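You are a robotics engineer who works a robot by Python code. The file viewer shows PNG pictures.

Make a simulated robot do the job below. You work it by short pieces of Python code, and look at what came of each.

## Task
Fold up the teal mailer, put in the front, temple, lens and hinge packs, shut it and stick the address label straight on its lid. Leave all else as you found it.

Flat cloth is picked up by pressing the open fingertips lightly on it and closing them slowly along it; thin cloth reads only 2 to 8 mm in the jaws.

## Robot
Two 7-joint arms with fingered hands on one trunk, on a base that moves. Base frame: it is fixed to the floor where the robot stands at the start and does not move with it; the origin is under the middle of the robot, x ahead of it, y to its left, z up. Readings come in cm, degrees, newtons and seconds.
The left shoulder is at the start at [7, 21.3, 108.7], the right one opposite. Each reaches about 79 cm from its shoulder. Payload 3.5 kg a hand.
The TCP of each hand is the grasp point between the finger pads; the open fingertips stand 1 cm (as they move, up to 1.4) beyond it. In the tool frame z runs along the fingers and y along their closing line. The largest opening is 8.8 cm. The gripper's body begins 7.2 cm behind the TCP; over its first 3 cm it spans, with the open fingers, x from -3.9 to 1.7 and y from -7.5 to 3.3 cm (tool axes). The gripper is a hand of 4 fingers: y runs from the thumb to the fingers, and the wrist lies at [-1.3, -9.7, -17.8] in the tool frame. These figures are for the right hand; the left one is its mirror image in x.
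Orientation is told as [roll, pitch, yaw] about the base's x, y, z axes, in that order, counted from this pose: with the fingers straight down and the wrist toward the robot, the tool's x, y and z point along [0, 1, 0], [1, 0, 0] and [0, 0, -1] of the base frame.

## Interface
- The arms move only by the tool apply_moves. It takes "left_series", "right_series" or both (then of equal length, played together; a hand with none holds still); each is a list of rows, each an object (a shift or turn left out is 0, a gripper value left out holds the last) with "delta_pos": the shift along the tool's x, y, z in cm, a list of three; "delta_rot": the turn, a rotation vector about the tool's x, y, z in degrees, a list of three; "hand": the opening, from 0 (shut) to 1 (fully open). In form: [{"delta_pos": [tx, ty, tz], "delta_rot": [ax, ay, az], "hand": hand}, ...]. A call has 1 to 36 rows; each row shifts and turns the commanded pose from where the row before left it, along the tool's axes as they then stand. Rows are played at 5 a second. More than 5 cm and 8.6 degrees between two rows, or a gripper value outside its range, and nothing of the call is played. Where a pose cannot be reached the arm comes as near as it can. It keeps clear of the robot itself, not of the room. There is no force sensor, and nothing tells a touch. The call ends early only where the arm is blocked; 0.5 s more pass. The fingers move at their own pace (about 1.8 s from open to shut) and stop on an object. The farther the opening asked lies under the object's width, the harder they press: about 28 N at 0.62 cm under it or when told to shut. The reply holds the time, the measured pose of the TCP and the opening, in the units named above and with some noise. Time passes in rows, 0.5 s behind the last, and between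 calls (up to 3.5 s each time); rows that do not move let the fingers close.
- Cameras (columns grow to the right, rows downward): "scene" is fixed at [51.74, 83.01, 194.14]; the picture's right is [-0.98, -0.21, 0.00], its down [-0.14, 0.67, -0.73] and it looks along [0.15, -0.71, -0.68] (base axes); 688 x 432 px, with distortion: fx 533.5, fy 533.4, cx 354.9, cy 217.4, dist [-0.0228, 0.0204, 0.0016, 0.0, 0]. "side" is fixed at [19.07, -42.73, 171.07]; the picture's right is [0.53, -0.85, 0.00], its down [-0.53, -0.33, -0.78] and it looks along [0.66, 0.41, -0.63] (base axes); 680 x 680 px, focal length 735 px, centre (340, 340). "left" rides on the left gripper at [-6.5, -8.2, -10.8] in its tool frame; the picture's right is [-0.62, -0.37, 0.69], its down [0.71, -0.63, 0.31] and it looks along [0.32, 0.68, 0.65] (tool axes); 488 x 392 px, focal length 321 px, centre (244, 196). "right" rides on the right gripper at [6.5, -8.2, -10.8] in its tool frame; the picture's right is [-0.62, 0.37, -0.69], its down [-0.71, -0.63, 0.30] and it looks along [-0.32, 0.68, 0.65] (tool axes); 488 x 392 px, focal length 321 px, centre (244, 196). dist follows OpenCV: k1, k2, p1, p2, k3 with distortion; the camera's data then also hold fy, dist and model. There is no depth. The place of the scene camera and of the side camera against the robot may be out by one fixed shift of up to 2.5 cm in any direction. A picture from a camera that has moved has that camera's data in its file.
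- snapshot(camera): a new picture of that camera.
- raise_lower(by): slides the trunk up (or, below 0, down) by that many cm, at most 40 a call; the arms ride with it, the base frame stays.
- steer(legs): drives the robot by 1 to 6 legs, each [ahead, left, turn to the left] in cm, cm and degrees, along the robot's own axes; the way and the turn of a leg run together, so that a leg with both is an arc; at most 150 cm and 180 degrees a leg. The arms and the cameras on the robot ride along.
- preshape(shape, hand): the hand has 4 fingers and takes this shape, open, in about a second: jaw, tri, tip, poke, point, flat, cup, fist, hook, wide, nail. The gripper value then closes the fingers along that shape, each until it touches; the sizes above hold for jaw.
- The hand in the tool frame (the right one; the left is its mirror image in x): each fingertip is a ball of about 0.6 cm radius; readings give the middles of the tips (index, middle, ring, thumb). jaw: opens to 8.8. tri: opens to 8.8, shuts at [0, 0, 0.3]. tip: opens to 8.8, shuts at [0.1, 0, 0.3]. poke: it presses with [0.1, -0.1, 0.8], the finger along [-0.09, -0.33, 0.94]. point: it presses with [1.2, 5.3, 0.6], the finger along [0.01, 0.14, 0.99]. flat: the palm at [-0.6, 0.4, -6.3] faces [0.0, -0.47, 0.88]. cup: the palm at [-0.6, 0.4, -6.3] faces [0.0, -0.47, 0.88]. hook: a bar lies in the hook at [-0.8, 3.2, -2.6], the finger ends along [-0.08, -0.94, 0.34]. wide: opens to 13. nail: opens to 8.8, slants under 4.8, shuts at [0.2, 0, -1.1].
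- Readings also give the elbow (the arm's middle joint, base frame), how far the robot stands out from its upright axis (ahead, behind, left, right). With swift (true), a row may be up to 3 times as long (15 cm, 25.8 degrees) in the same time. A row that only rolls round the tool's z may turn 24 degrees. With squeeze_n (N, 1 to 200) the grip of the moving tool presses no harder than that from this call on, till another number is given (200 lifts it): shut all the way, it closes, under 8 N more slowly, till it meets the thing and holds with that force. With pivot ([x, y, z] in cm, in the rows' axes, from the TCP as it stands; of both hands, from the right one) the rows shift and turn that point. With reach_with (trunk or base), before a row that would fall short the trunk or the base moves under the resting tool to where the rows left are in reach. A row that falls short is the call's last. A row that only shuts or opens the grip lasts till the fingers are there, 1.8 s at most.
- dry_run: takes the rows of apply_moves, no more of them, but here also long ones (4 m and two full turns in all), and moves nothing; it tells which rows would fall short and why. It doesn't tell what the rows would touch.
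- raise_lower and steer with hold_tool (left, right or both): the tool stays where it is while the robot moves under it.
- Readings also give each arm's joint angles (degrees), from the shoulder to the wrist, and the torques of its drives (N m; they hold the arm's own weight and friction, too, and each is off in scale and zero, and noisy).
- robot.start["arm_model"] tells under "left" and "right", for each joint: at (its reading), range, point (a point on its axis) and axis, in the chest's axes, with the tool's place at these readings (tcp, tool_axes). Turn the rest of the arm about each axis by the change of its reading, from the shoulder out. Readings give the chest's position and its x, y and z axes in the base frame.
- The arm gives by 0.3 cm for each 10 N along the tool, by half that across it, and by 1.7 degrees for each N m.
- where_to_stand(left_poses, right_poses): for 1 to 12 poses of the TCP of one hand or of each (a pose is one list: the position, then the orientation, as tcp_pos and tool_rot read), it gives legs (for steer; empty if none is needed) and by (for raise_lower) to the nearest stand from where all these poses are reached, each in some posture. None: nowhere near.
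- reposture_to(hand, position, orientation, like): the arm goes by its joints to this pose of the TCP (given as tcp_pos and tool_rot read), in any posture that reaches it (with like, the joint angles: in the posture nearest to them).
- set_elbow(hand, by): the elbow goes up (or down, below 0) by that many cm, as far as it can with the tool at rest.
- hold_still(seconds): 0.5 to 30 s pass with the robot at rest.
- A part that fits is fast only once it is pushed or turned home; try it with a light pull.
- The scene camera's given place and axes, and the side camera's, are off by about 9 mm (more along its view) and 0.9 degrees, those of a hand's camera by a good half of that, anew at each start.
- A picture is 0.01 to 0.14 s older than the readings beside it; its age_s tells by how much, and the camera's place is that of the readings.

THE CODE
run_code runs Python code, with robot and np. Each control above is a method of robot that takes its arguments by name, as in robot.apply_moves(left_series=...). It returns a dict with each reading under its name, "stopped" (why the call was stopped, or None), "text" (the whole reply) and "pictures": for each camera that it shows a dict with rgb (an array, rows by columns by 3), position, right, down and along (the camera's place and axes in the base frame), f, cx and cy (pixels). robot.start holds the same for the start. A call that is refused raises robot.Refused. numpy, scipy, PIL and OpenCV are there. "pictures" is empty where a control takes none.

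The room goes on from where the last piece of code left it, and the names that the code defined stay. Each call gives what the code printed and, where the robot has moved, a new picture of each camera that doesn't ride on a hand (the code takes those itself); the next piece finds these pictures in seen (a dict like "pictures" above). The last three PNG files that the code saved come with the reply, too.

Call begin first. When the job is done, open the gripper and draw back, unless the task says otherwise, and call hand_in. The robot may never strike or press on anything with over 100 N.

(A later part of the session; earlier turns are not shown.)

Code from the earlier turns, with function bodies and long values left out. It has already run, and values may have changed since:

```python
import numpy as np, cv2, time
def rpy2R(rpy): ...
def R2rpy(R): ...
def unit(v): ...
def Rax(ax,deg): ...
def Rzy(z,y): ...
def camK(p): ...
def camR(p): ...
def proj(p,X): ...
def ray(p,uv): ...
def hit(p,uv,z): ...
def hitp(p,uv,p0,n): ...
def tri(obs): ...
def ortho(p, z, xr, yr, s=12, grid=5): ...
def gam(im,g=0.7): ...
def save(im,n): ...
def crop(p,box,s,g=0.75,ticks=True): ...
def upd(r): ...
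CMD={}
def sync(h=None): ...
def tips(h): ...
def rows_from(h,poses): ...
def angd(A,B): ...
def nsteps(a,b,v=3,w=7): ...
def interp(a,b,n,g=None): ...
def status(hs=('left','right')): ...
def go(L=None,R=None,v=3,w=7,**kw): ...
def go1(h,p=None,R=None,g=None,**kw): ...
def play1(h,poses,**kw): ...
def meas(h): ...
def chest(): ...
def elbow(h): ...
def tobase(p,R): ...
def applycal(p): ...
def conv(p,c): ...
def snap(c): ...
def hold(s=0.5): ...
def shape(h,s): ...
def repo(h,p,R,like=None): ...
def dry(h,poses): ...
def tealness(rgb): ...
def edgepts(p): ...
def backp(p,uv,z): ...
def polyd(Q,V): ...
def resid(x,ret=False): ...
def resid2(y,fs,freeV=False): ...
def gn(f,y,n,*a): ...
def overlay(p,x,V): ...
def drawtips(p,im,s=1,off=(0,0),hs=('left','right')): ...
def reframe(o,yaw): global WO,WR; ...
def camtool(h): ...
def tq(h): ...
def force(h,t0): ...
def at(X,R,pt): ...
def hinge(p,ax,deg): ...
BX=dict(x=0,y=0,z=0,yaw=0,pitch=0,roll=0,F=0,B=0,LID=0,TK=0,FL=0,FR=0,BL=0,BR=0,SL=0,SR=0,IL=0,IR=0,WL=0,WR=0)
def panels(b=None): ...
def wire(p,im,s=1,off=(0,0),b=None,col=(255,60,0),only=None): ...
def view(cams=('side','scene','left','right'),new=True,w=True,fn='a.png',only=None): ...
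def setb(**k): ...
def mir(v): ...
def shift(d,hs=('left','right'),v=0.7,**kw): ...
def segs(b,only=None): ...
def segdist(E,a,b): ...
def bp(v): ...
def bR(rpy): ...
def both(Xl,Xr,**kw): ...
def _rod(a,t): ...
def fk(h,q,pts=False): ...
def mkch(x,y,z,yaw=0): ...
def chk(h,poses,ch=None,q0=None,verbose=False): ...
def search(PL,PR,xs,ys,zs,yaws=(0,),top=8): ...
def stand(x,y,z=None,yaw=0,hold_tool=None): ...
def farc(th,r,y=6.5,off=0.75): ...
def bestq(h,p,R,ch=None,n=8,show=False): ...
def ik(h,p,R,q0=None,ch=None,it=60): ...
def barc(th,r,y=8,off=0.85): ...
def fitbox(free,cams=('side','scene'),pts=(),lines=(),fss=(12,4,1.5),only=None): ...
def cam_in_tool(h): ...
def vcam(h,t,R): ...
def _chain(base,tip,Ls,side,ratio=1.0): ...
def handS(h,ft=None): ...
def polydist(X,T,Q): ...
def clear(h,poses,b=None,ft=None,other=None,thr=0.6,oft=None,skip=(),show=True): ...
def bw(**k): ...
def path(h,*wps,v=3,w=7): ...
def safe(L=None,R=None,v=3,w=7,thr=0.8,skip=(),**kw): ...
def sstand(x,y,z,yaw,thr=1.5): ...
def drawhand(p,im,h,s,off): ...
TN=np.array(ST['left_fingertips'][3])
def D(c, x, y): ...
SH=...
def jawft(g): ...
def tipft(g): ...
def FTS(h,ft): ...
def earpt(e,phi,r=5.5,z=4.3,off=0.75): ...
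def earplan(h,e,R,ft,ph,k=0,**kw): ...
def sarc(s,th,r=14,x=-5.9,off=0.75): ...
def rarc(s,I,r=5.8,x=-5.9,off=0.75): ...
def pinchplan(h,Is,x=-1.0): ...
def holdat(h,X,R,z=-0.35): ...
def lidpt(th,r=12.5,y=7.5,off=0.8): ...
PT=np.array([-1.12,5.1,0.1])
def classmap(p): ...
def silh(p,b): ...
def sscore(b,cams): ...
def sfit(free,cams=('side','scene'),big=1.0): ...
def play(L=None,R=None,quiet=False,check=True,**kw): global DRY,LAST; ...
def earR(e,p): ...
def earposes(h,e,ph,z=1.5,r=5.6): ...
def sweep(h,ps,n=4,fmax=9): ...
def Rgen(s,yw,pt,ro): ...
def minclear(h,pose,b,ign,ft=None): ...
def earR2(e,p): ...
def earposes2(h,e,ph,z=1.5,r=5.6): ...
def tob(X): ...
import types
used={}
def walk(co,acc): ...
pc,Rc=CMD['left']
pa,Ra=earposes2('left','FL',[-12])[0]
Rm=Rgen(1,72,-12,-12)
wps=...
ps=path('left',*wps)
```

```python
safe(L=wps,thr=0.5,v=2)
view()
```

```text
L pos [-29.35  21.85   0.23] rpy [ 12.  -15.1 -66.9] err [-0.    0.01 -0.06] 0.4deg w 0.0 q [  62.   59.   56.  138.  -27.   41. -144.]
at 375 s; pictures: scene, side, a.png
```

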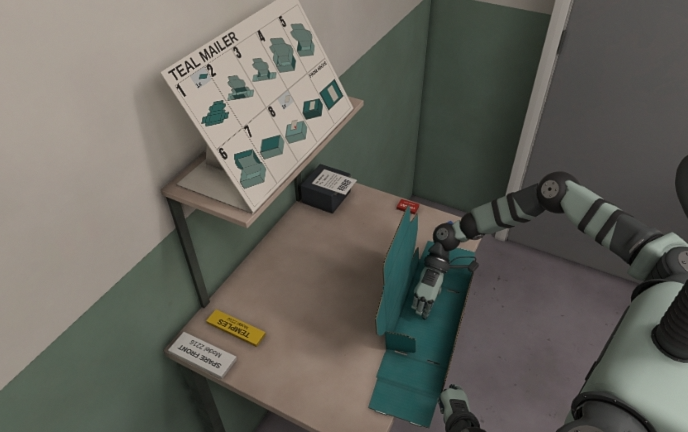

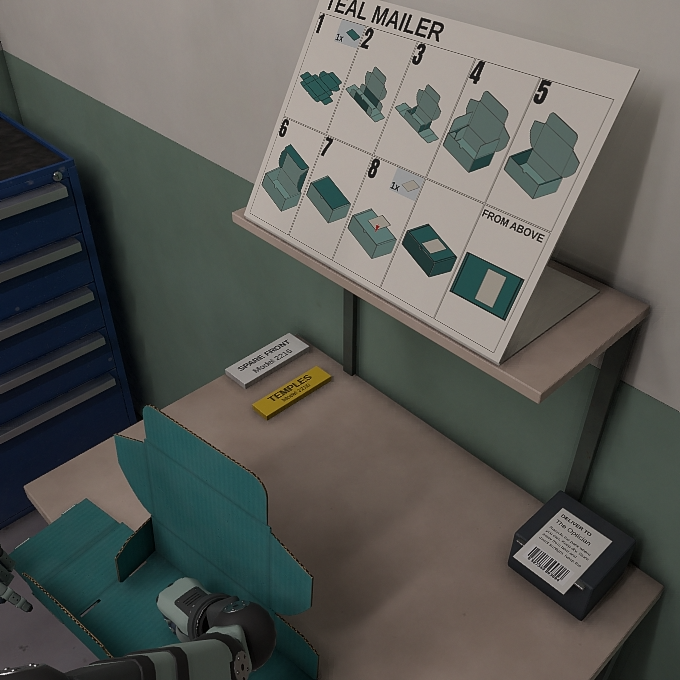

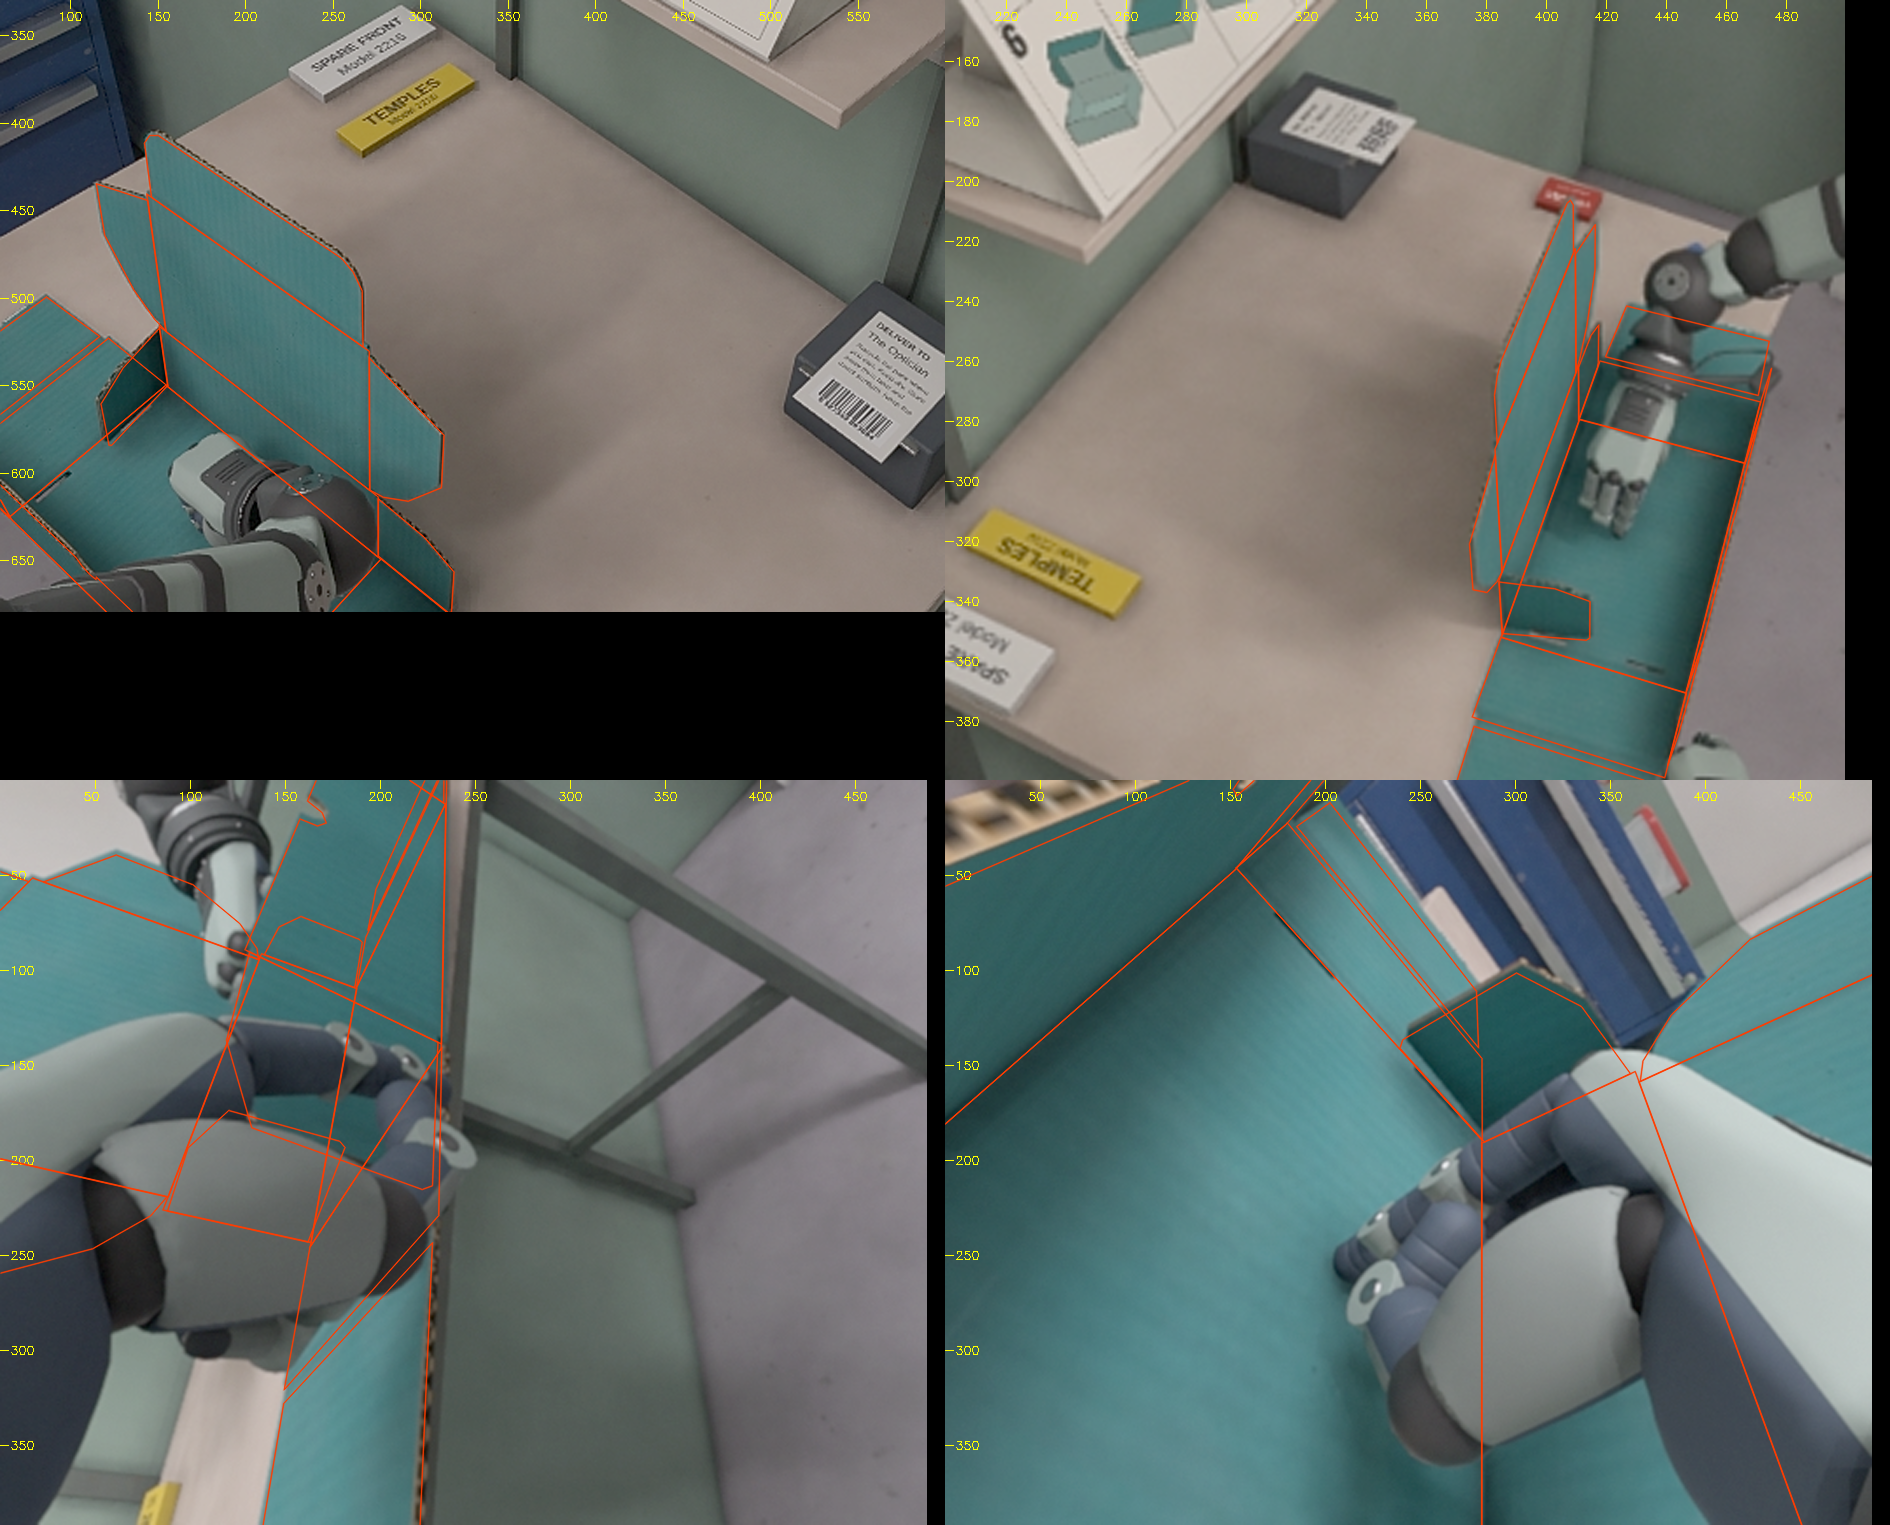

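```python
ok=sweep('left',earposes2('left','FL',range(-6,72,5)))
setb(FL=68)
view()
```

```text
4 err [-0.09 -0.1  -0.07] 0.3 F [-3.81  3.97  4.05] | 8 err [ 0.09  0.04 -0.09] 0.4 F [-8.02  7.85  7.84] | 12 err [-0.07  0.   -0.03] 0.4 F [-8.31  8.5   5.99] | 16 err [ 0.02 -0.02  0.09] 0.3 F [-11.2   11.89   7.51] |
at 380 s; pictures: scene, side, a.png
```

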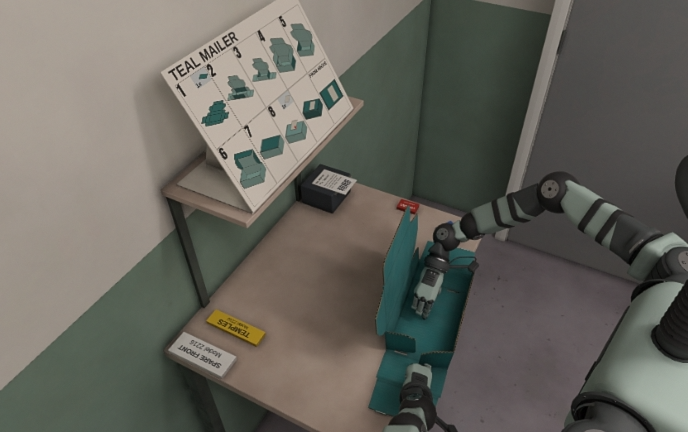

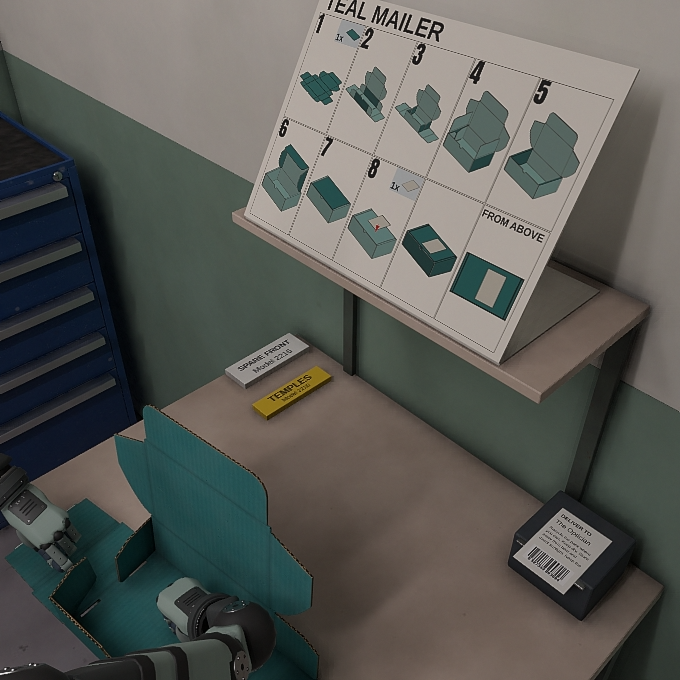

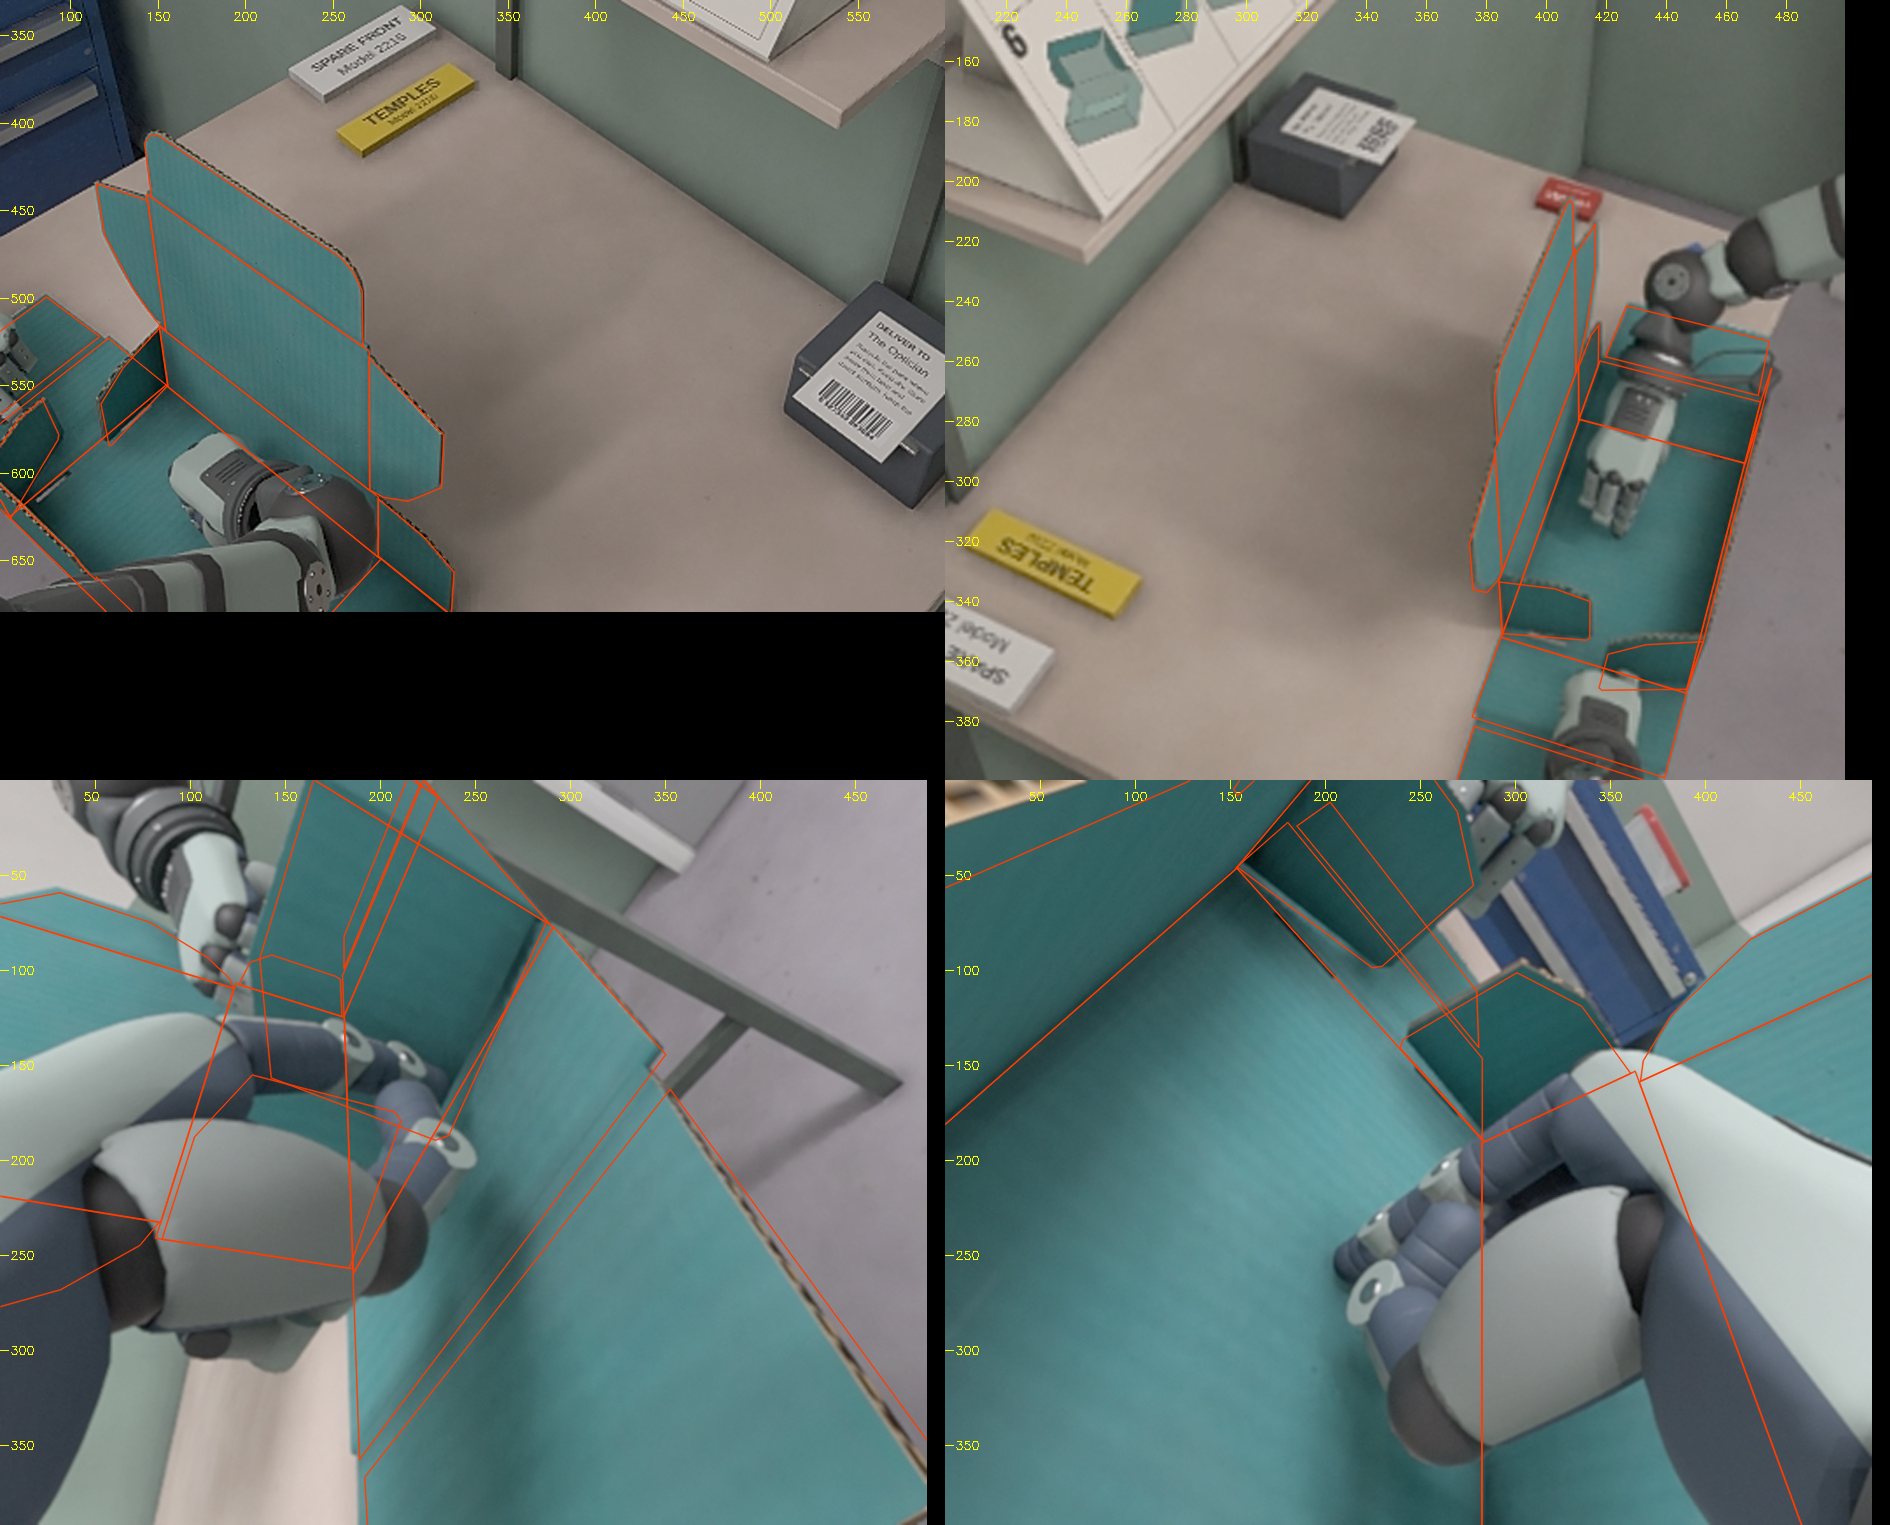

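```python
ok=sweep('left',earposes2('left','FL',list(range(74,135,5))+[136]))
setb(FL=136)
view(fn='b.png')
if ok:
    play1('left',earposes2('left','FL',range(130,69,-10)))
    setb(FL=94); view()
```

```text
4 err [ 0.08 -0.02  0.06] 0.2 F [-0.61  1.23  1.2 ] | 8 err [ 0.02 -0.02 -0.3 ] 0.4 F [-1.16  0.39 -0.48] | 12 err [ 0.2  -0.02 -0.1 ] 0.4 F [ 0.07  0.05 -1.7 ] | 16 err [ 0.1   0.05 -0.07] 0.3 F [ 0.45  1.01 -0.54] | 
L pos [-21.    20.3    0.57] rpy [ 12.3 -12.5 -81. ] err [-0.08  0.07  0.02] 0.2deg w 0.0 q [  80.   55.   59.  121.    4.   18. -122.]
at 387 s; pictures: scene, side, b.png, a.png
```

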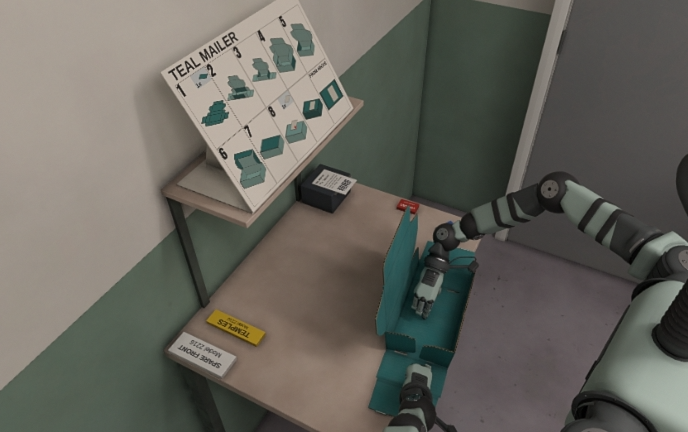

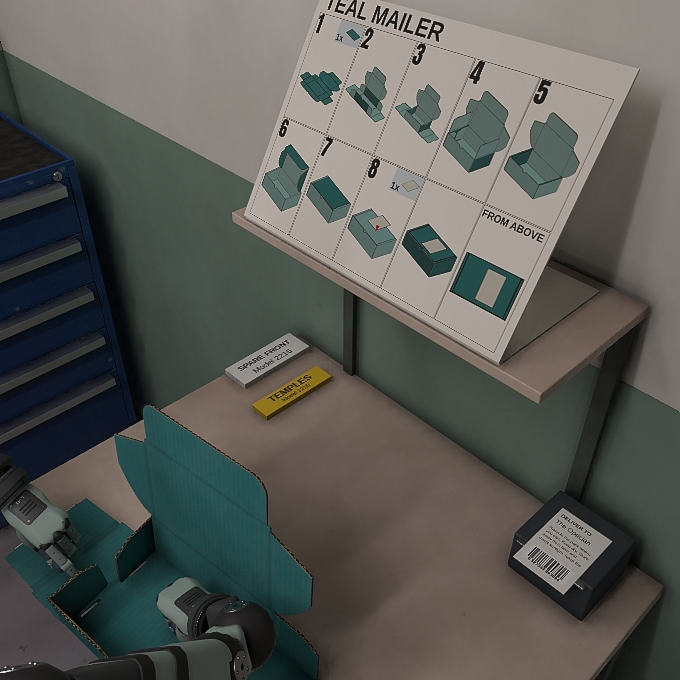

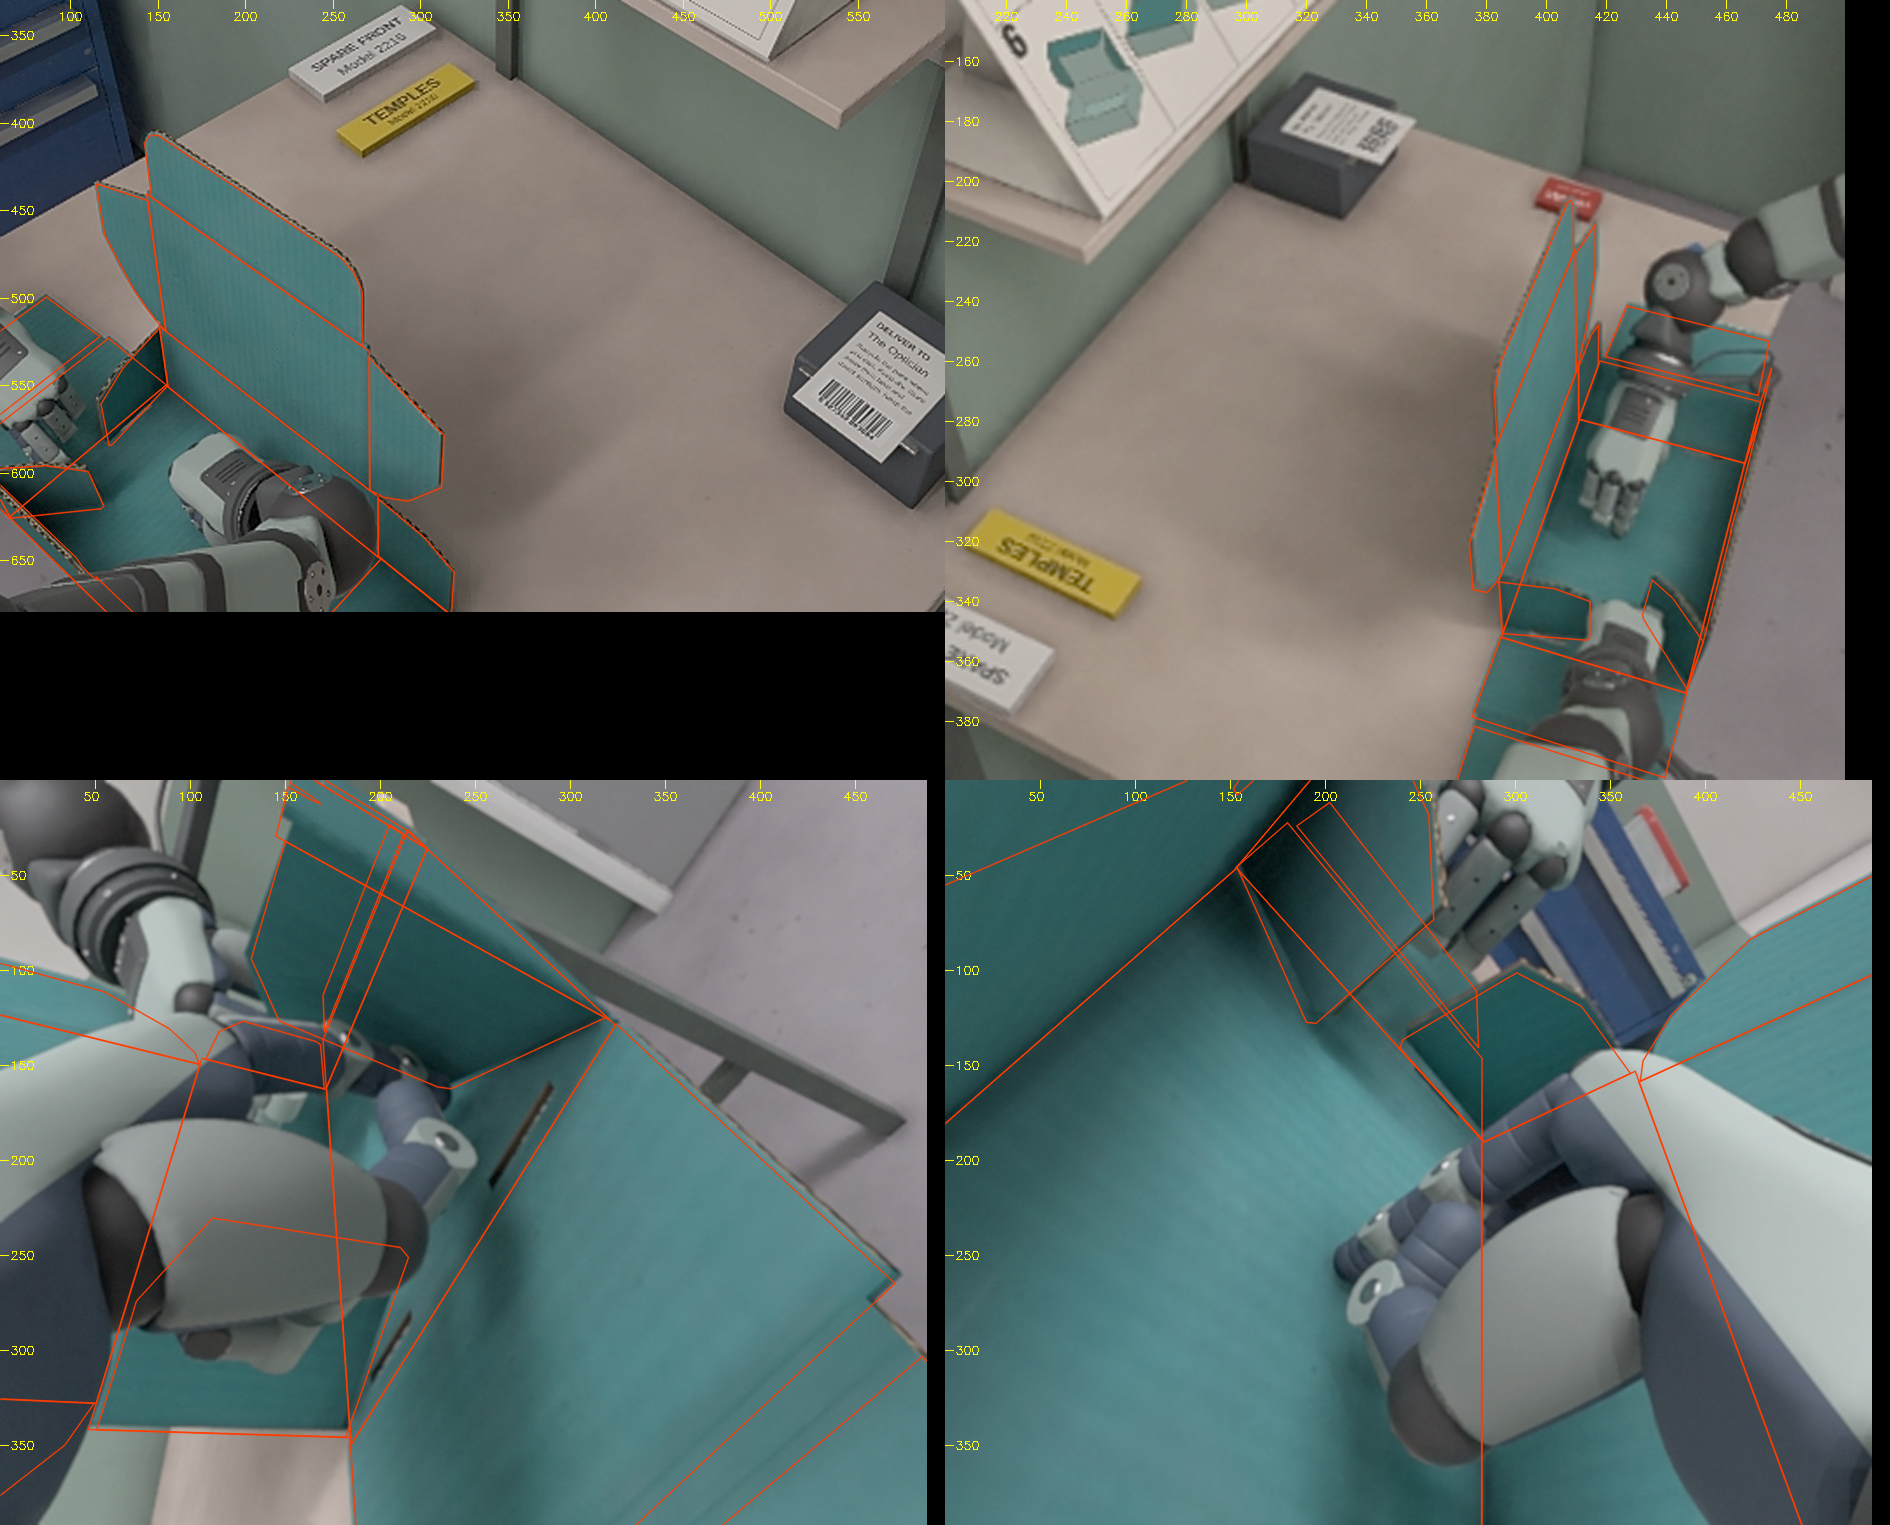

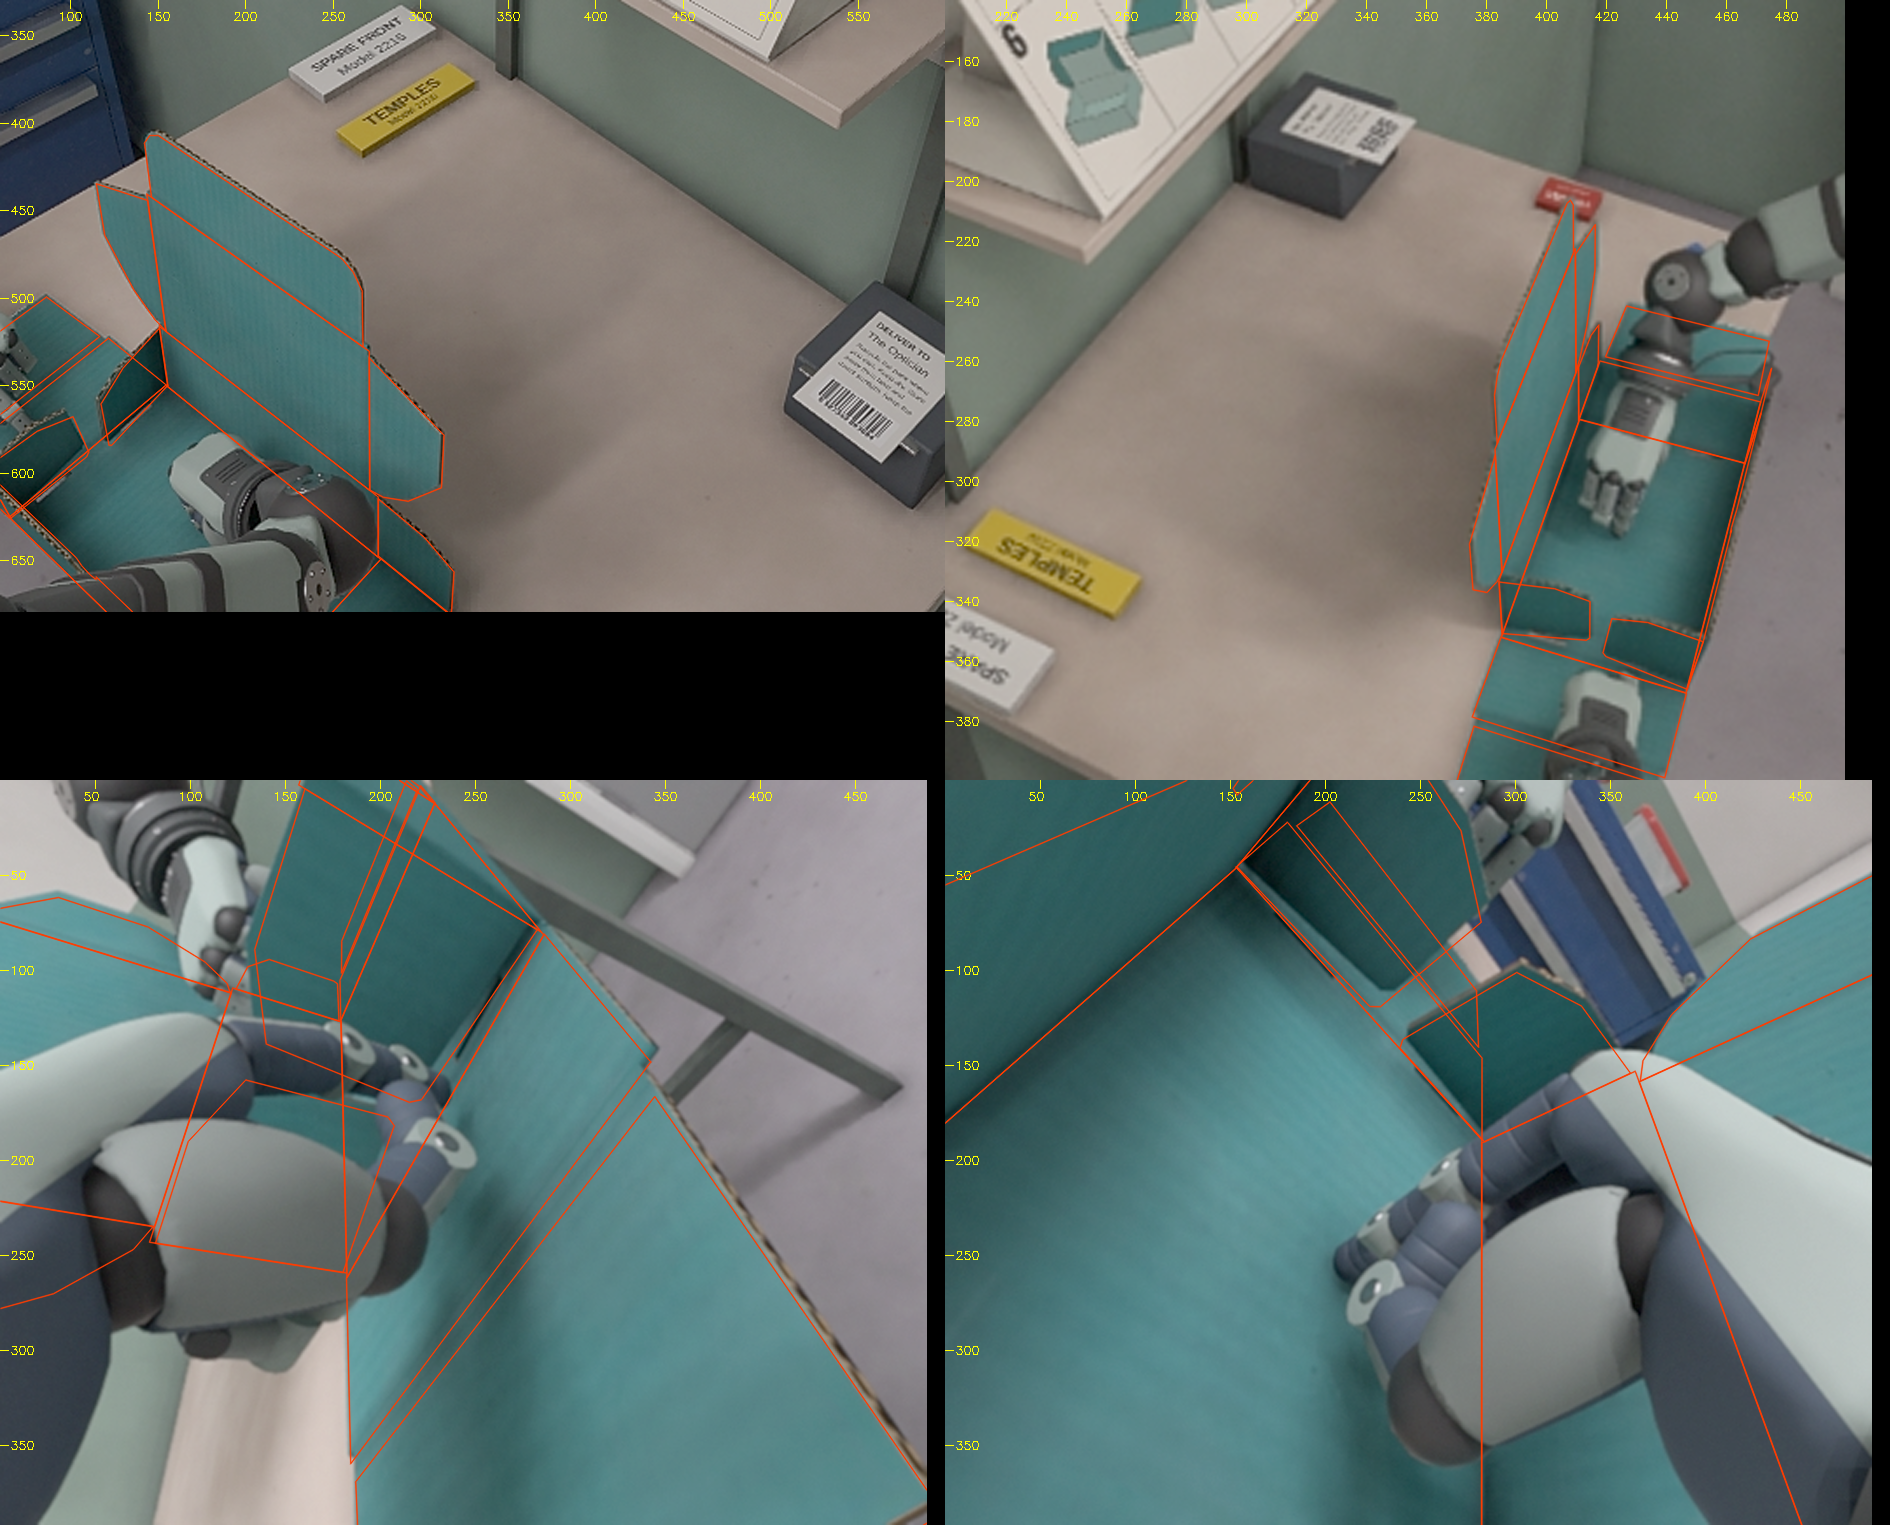

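```python
sfit(['x','y','yaw','F','B'])
fitbox(['FL','BL','F'],cams=('side','scene','right'))
HR=CMD['right'][1]
Pk=FTS('right','poke')[0]
for X in ([-0.5,-4],[0,-3],[0.5,-4],[0.5,-5],[1,-3]):
    ps=[(at(bp([X[0],X[1],0.6]),HR,Pk),HR)]
    print(X,chk('right',ps))
    clear('right',ps,thr=2.5)
    clear('right',ps*5,b=[dict(BX,SL=90,IL=I) for I in(70,90,105,120,135)],thr=2.5)
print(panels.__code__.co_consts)
```

```text
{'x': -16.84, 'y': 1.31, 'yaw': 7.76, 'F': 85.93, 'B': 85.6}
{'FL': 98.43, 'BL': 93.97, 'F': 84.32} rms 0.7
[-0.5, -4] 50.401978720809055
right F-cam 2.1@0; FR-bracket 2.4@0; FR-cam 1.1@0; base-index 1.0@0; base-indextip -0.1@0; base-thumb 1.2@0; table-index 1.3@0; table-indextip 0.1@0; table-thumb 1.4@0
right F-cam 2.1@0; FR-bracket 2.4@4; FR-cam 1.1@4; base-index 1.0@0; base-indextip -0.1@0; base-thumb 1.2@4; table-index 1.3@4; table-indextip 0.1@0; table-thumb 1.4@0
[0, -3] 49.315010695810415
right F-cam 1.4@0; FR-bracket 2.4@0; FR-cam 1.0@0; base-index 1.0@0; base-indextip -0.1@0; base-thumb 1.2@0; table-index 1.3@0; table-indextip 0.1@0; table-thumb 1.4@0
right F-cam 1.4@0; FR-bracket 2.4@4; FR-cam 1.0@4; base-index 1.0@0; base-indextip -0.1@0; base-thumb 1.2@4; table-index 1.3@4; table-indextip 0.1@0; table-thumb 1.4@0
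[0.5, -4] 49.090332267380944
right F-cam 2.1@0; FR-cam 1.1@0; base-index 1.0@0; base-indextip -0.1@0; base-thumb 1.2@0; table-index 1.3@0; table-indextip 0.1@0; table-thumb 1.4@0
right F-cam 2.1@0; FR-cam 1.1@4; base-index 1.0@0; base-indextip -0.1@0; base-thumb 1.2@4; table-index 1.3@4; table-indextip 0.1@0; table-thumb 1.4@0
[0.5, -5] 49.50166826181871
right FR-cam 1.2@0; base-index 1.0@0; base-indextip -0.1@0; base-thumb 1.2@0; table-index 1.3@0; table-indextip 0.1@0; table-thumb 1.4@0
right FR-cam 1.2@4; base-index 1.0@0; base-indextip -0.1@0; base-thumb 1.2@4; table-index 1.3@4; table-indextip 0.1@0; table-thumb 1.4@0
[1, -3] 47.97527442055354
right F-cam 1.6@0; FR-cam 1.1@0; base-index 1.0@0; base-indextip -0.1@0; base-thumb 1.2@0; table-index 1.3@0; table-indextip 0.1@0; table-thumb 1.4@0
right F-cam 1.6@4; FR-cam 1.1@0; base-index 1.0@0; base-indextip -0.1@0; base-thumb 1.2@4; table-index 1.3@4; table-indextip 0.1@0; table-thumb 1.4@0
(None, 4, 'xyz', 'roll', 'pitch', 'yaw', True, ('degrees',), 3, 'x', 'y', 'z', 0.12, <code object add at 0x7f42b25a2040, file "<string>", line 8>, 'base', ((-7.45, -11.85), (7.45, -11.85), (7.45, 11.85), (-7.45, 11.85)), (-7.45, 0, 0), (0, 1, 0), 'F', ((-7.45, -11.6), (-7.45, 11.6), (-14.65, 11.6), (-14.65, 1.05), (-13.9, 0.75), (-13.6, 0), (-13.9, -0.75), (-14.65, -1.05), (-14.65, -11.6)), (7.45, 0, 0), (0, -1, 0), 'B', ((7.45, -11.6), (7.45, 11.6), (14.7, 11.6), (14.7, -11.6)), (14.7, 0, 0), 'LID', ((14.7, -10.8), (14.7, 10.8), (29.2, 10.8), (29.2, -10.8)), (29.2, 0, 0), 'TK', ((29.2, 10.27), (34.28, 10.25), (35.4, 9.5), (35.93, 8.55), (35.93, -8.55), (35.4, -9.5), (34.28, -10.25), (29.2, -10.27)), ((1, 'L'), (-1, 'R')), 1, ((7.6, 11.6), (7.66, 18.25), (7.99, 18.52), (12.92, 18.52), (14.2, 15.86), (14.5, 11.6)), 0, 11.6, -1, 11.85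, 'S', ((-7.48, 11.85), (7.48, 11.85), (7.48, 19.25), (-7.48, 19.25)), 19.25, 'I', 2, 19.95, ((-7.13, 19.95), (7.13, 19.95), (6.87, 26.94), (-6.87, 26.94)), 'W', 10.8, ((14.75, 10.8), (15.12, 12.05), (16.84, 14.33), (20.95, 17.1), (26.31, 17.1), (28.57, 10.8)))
at 387 s; pictures: none, as the robot has not moved
```

```python
print(TN,{k:v for k,v in SH.items()})
setb(FL=95,BL=99,F=85)
pc,Rc=CMD['left']
Rn=bR([0,-20,-85])
safe(L=[(pc+[0,6,3],Rc,None),(at(bp([-5.9,31,6]),Rn,TN),Rn,None)],thr=0.5)
pr,HR=CMD['right']
go1('right',pr+[0,0,2.2],HR,v=1,quiet=True)
go1('right',at(bp([0,-3.5,1.8]),HR,Pk),HR,v=1.5,quiet=True)
holdat('right',[0,-3.5],HR,z=-0.3)
shape('left','nail'); go1('left',g=0.5)
print(tips('left')); pl,Rl_=meas('left')[:2]; print((tips('left')-pl)@Rl_)
view()
```

```text
[ 0.05 -2.91 -1.05] {'point': [[1.13, 4.93, 0.2], [-0.82, -0.59, -4.74], [-2.08, -0.79, -5.19], [1.52, 2.62, -2.2]], 'poke': [[0.2, 0.15, 0.26], [-0.66, -0.31, -4.0], [-2.12, -0.56, -4.54], [0.59, -0.17, -3.4]], 'nail5': [[0.1, 2.78, -1.07], [-0.75, -0.27, -3.97], [-2.13, -0.63, -4.74], [0, -2.85, -1.1]], 'flat': [[1.0, 7.8, -1.7], [-0.93, 8.88, -1.62], [-2.7, 8.2, -2.0], [3.42, 4.73, -3.95]]}
L pos [-26.27  28.26   5.71] rpy [  0.3 -20.  -77.5] err [-0.03  0.06 -0.13] 0.3deg w 0.0 q [  88.   81.   56.  132.   10.   -3. -121.]
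hold [-4.77 -1.43 27.69] [-16.28  -2.22   0.67]
L pos [-26.2   28.19   5.54] rpy [  0.3 -19.8 -77.5] err [ 0.04 -0.01 -0.3 ] 0.4deg w 4.43 q [  88.   82.   57.  133.   11.   -3. -120.]
[[-25.66  25.94   7.5 ]
 [-25.83  29.96   9.05]
 [-24.63  30.75   9.66]
 [-26.96  31.2    5.61]]
[[ 0.04  2.84 -1.06]
 [ 0.76 -0.36 -3.86]
 [ 2.11 -0.64 -4.6 ]
 [-0.09 -2.9  -1.12]]
at 395 s; pictures: scene, side, a.png
```

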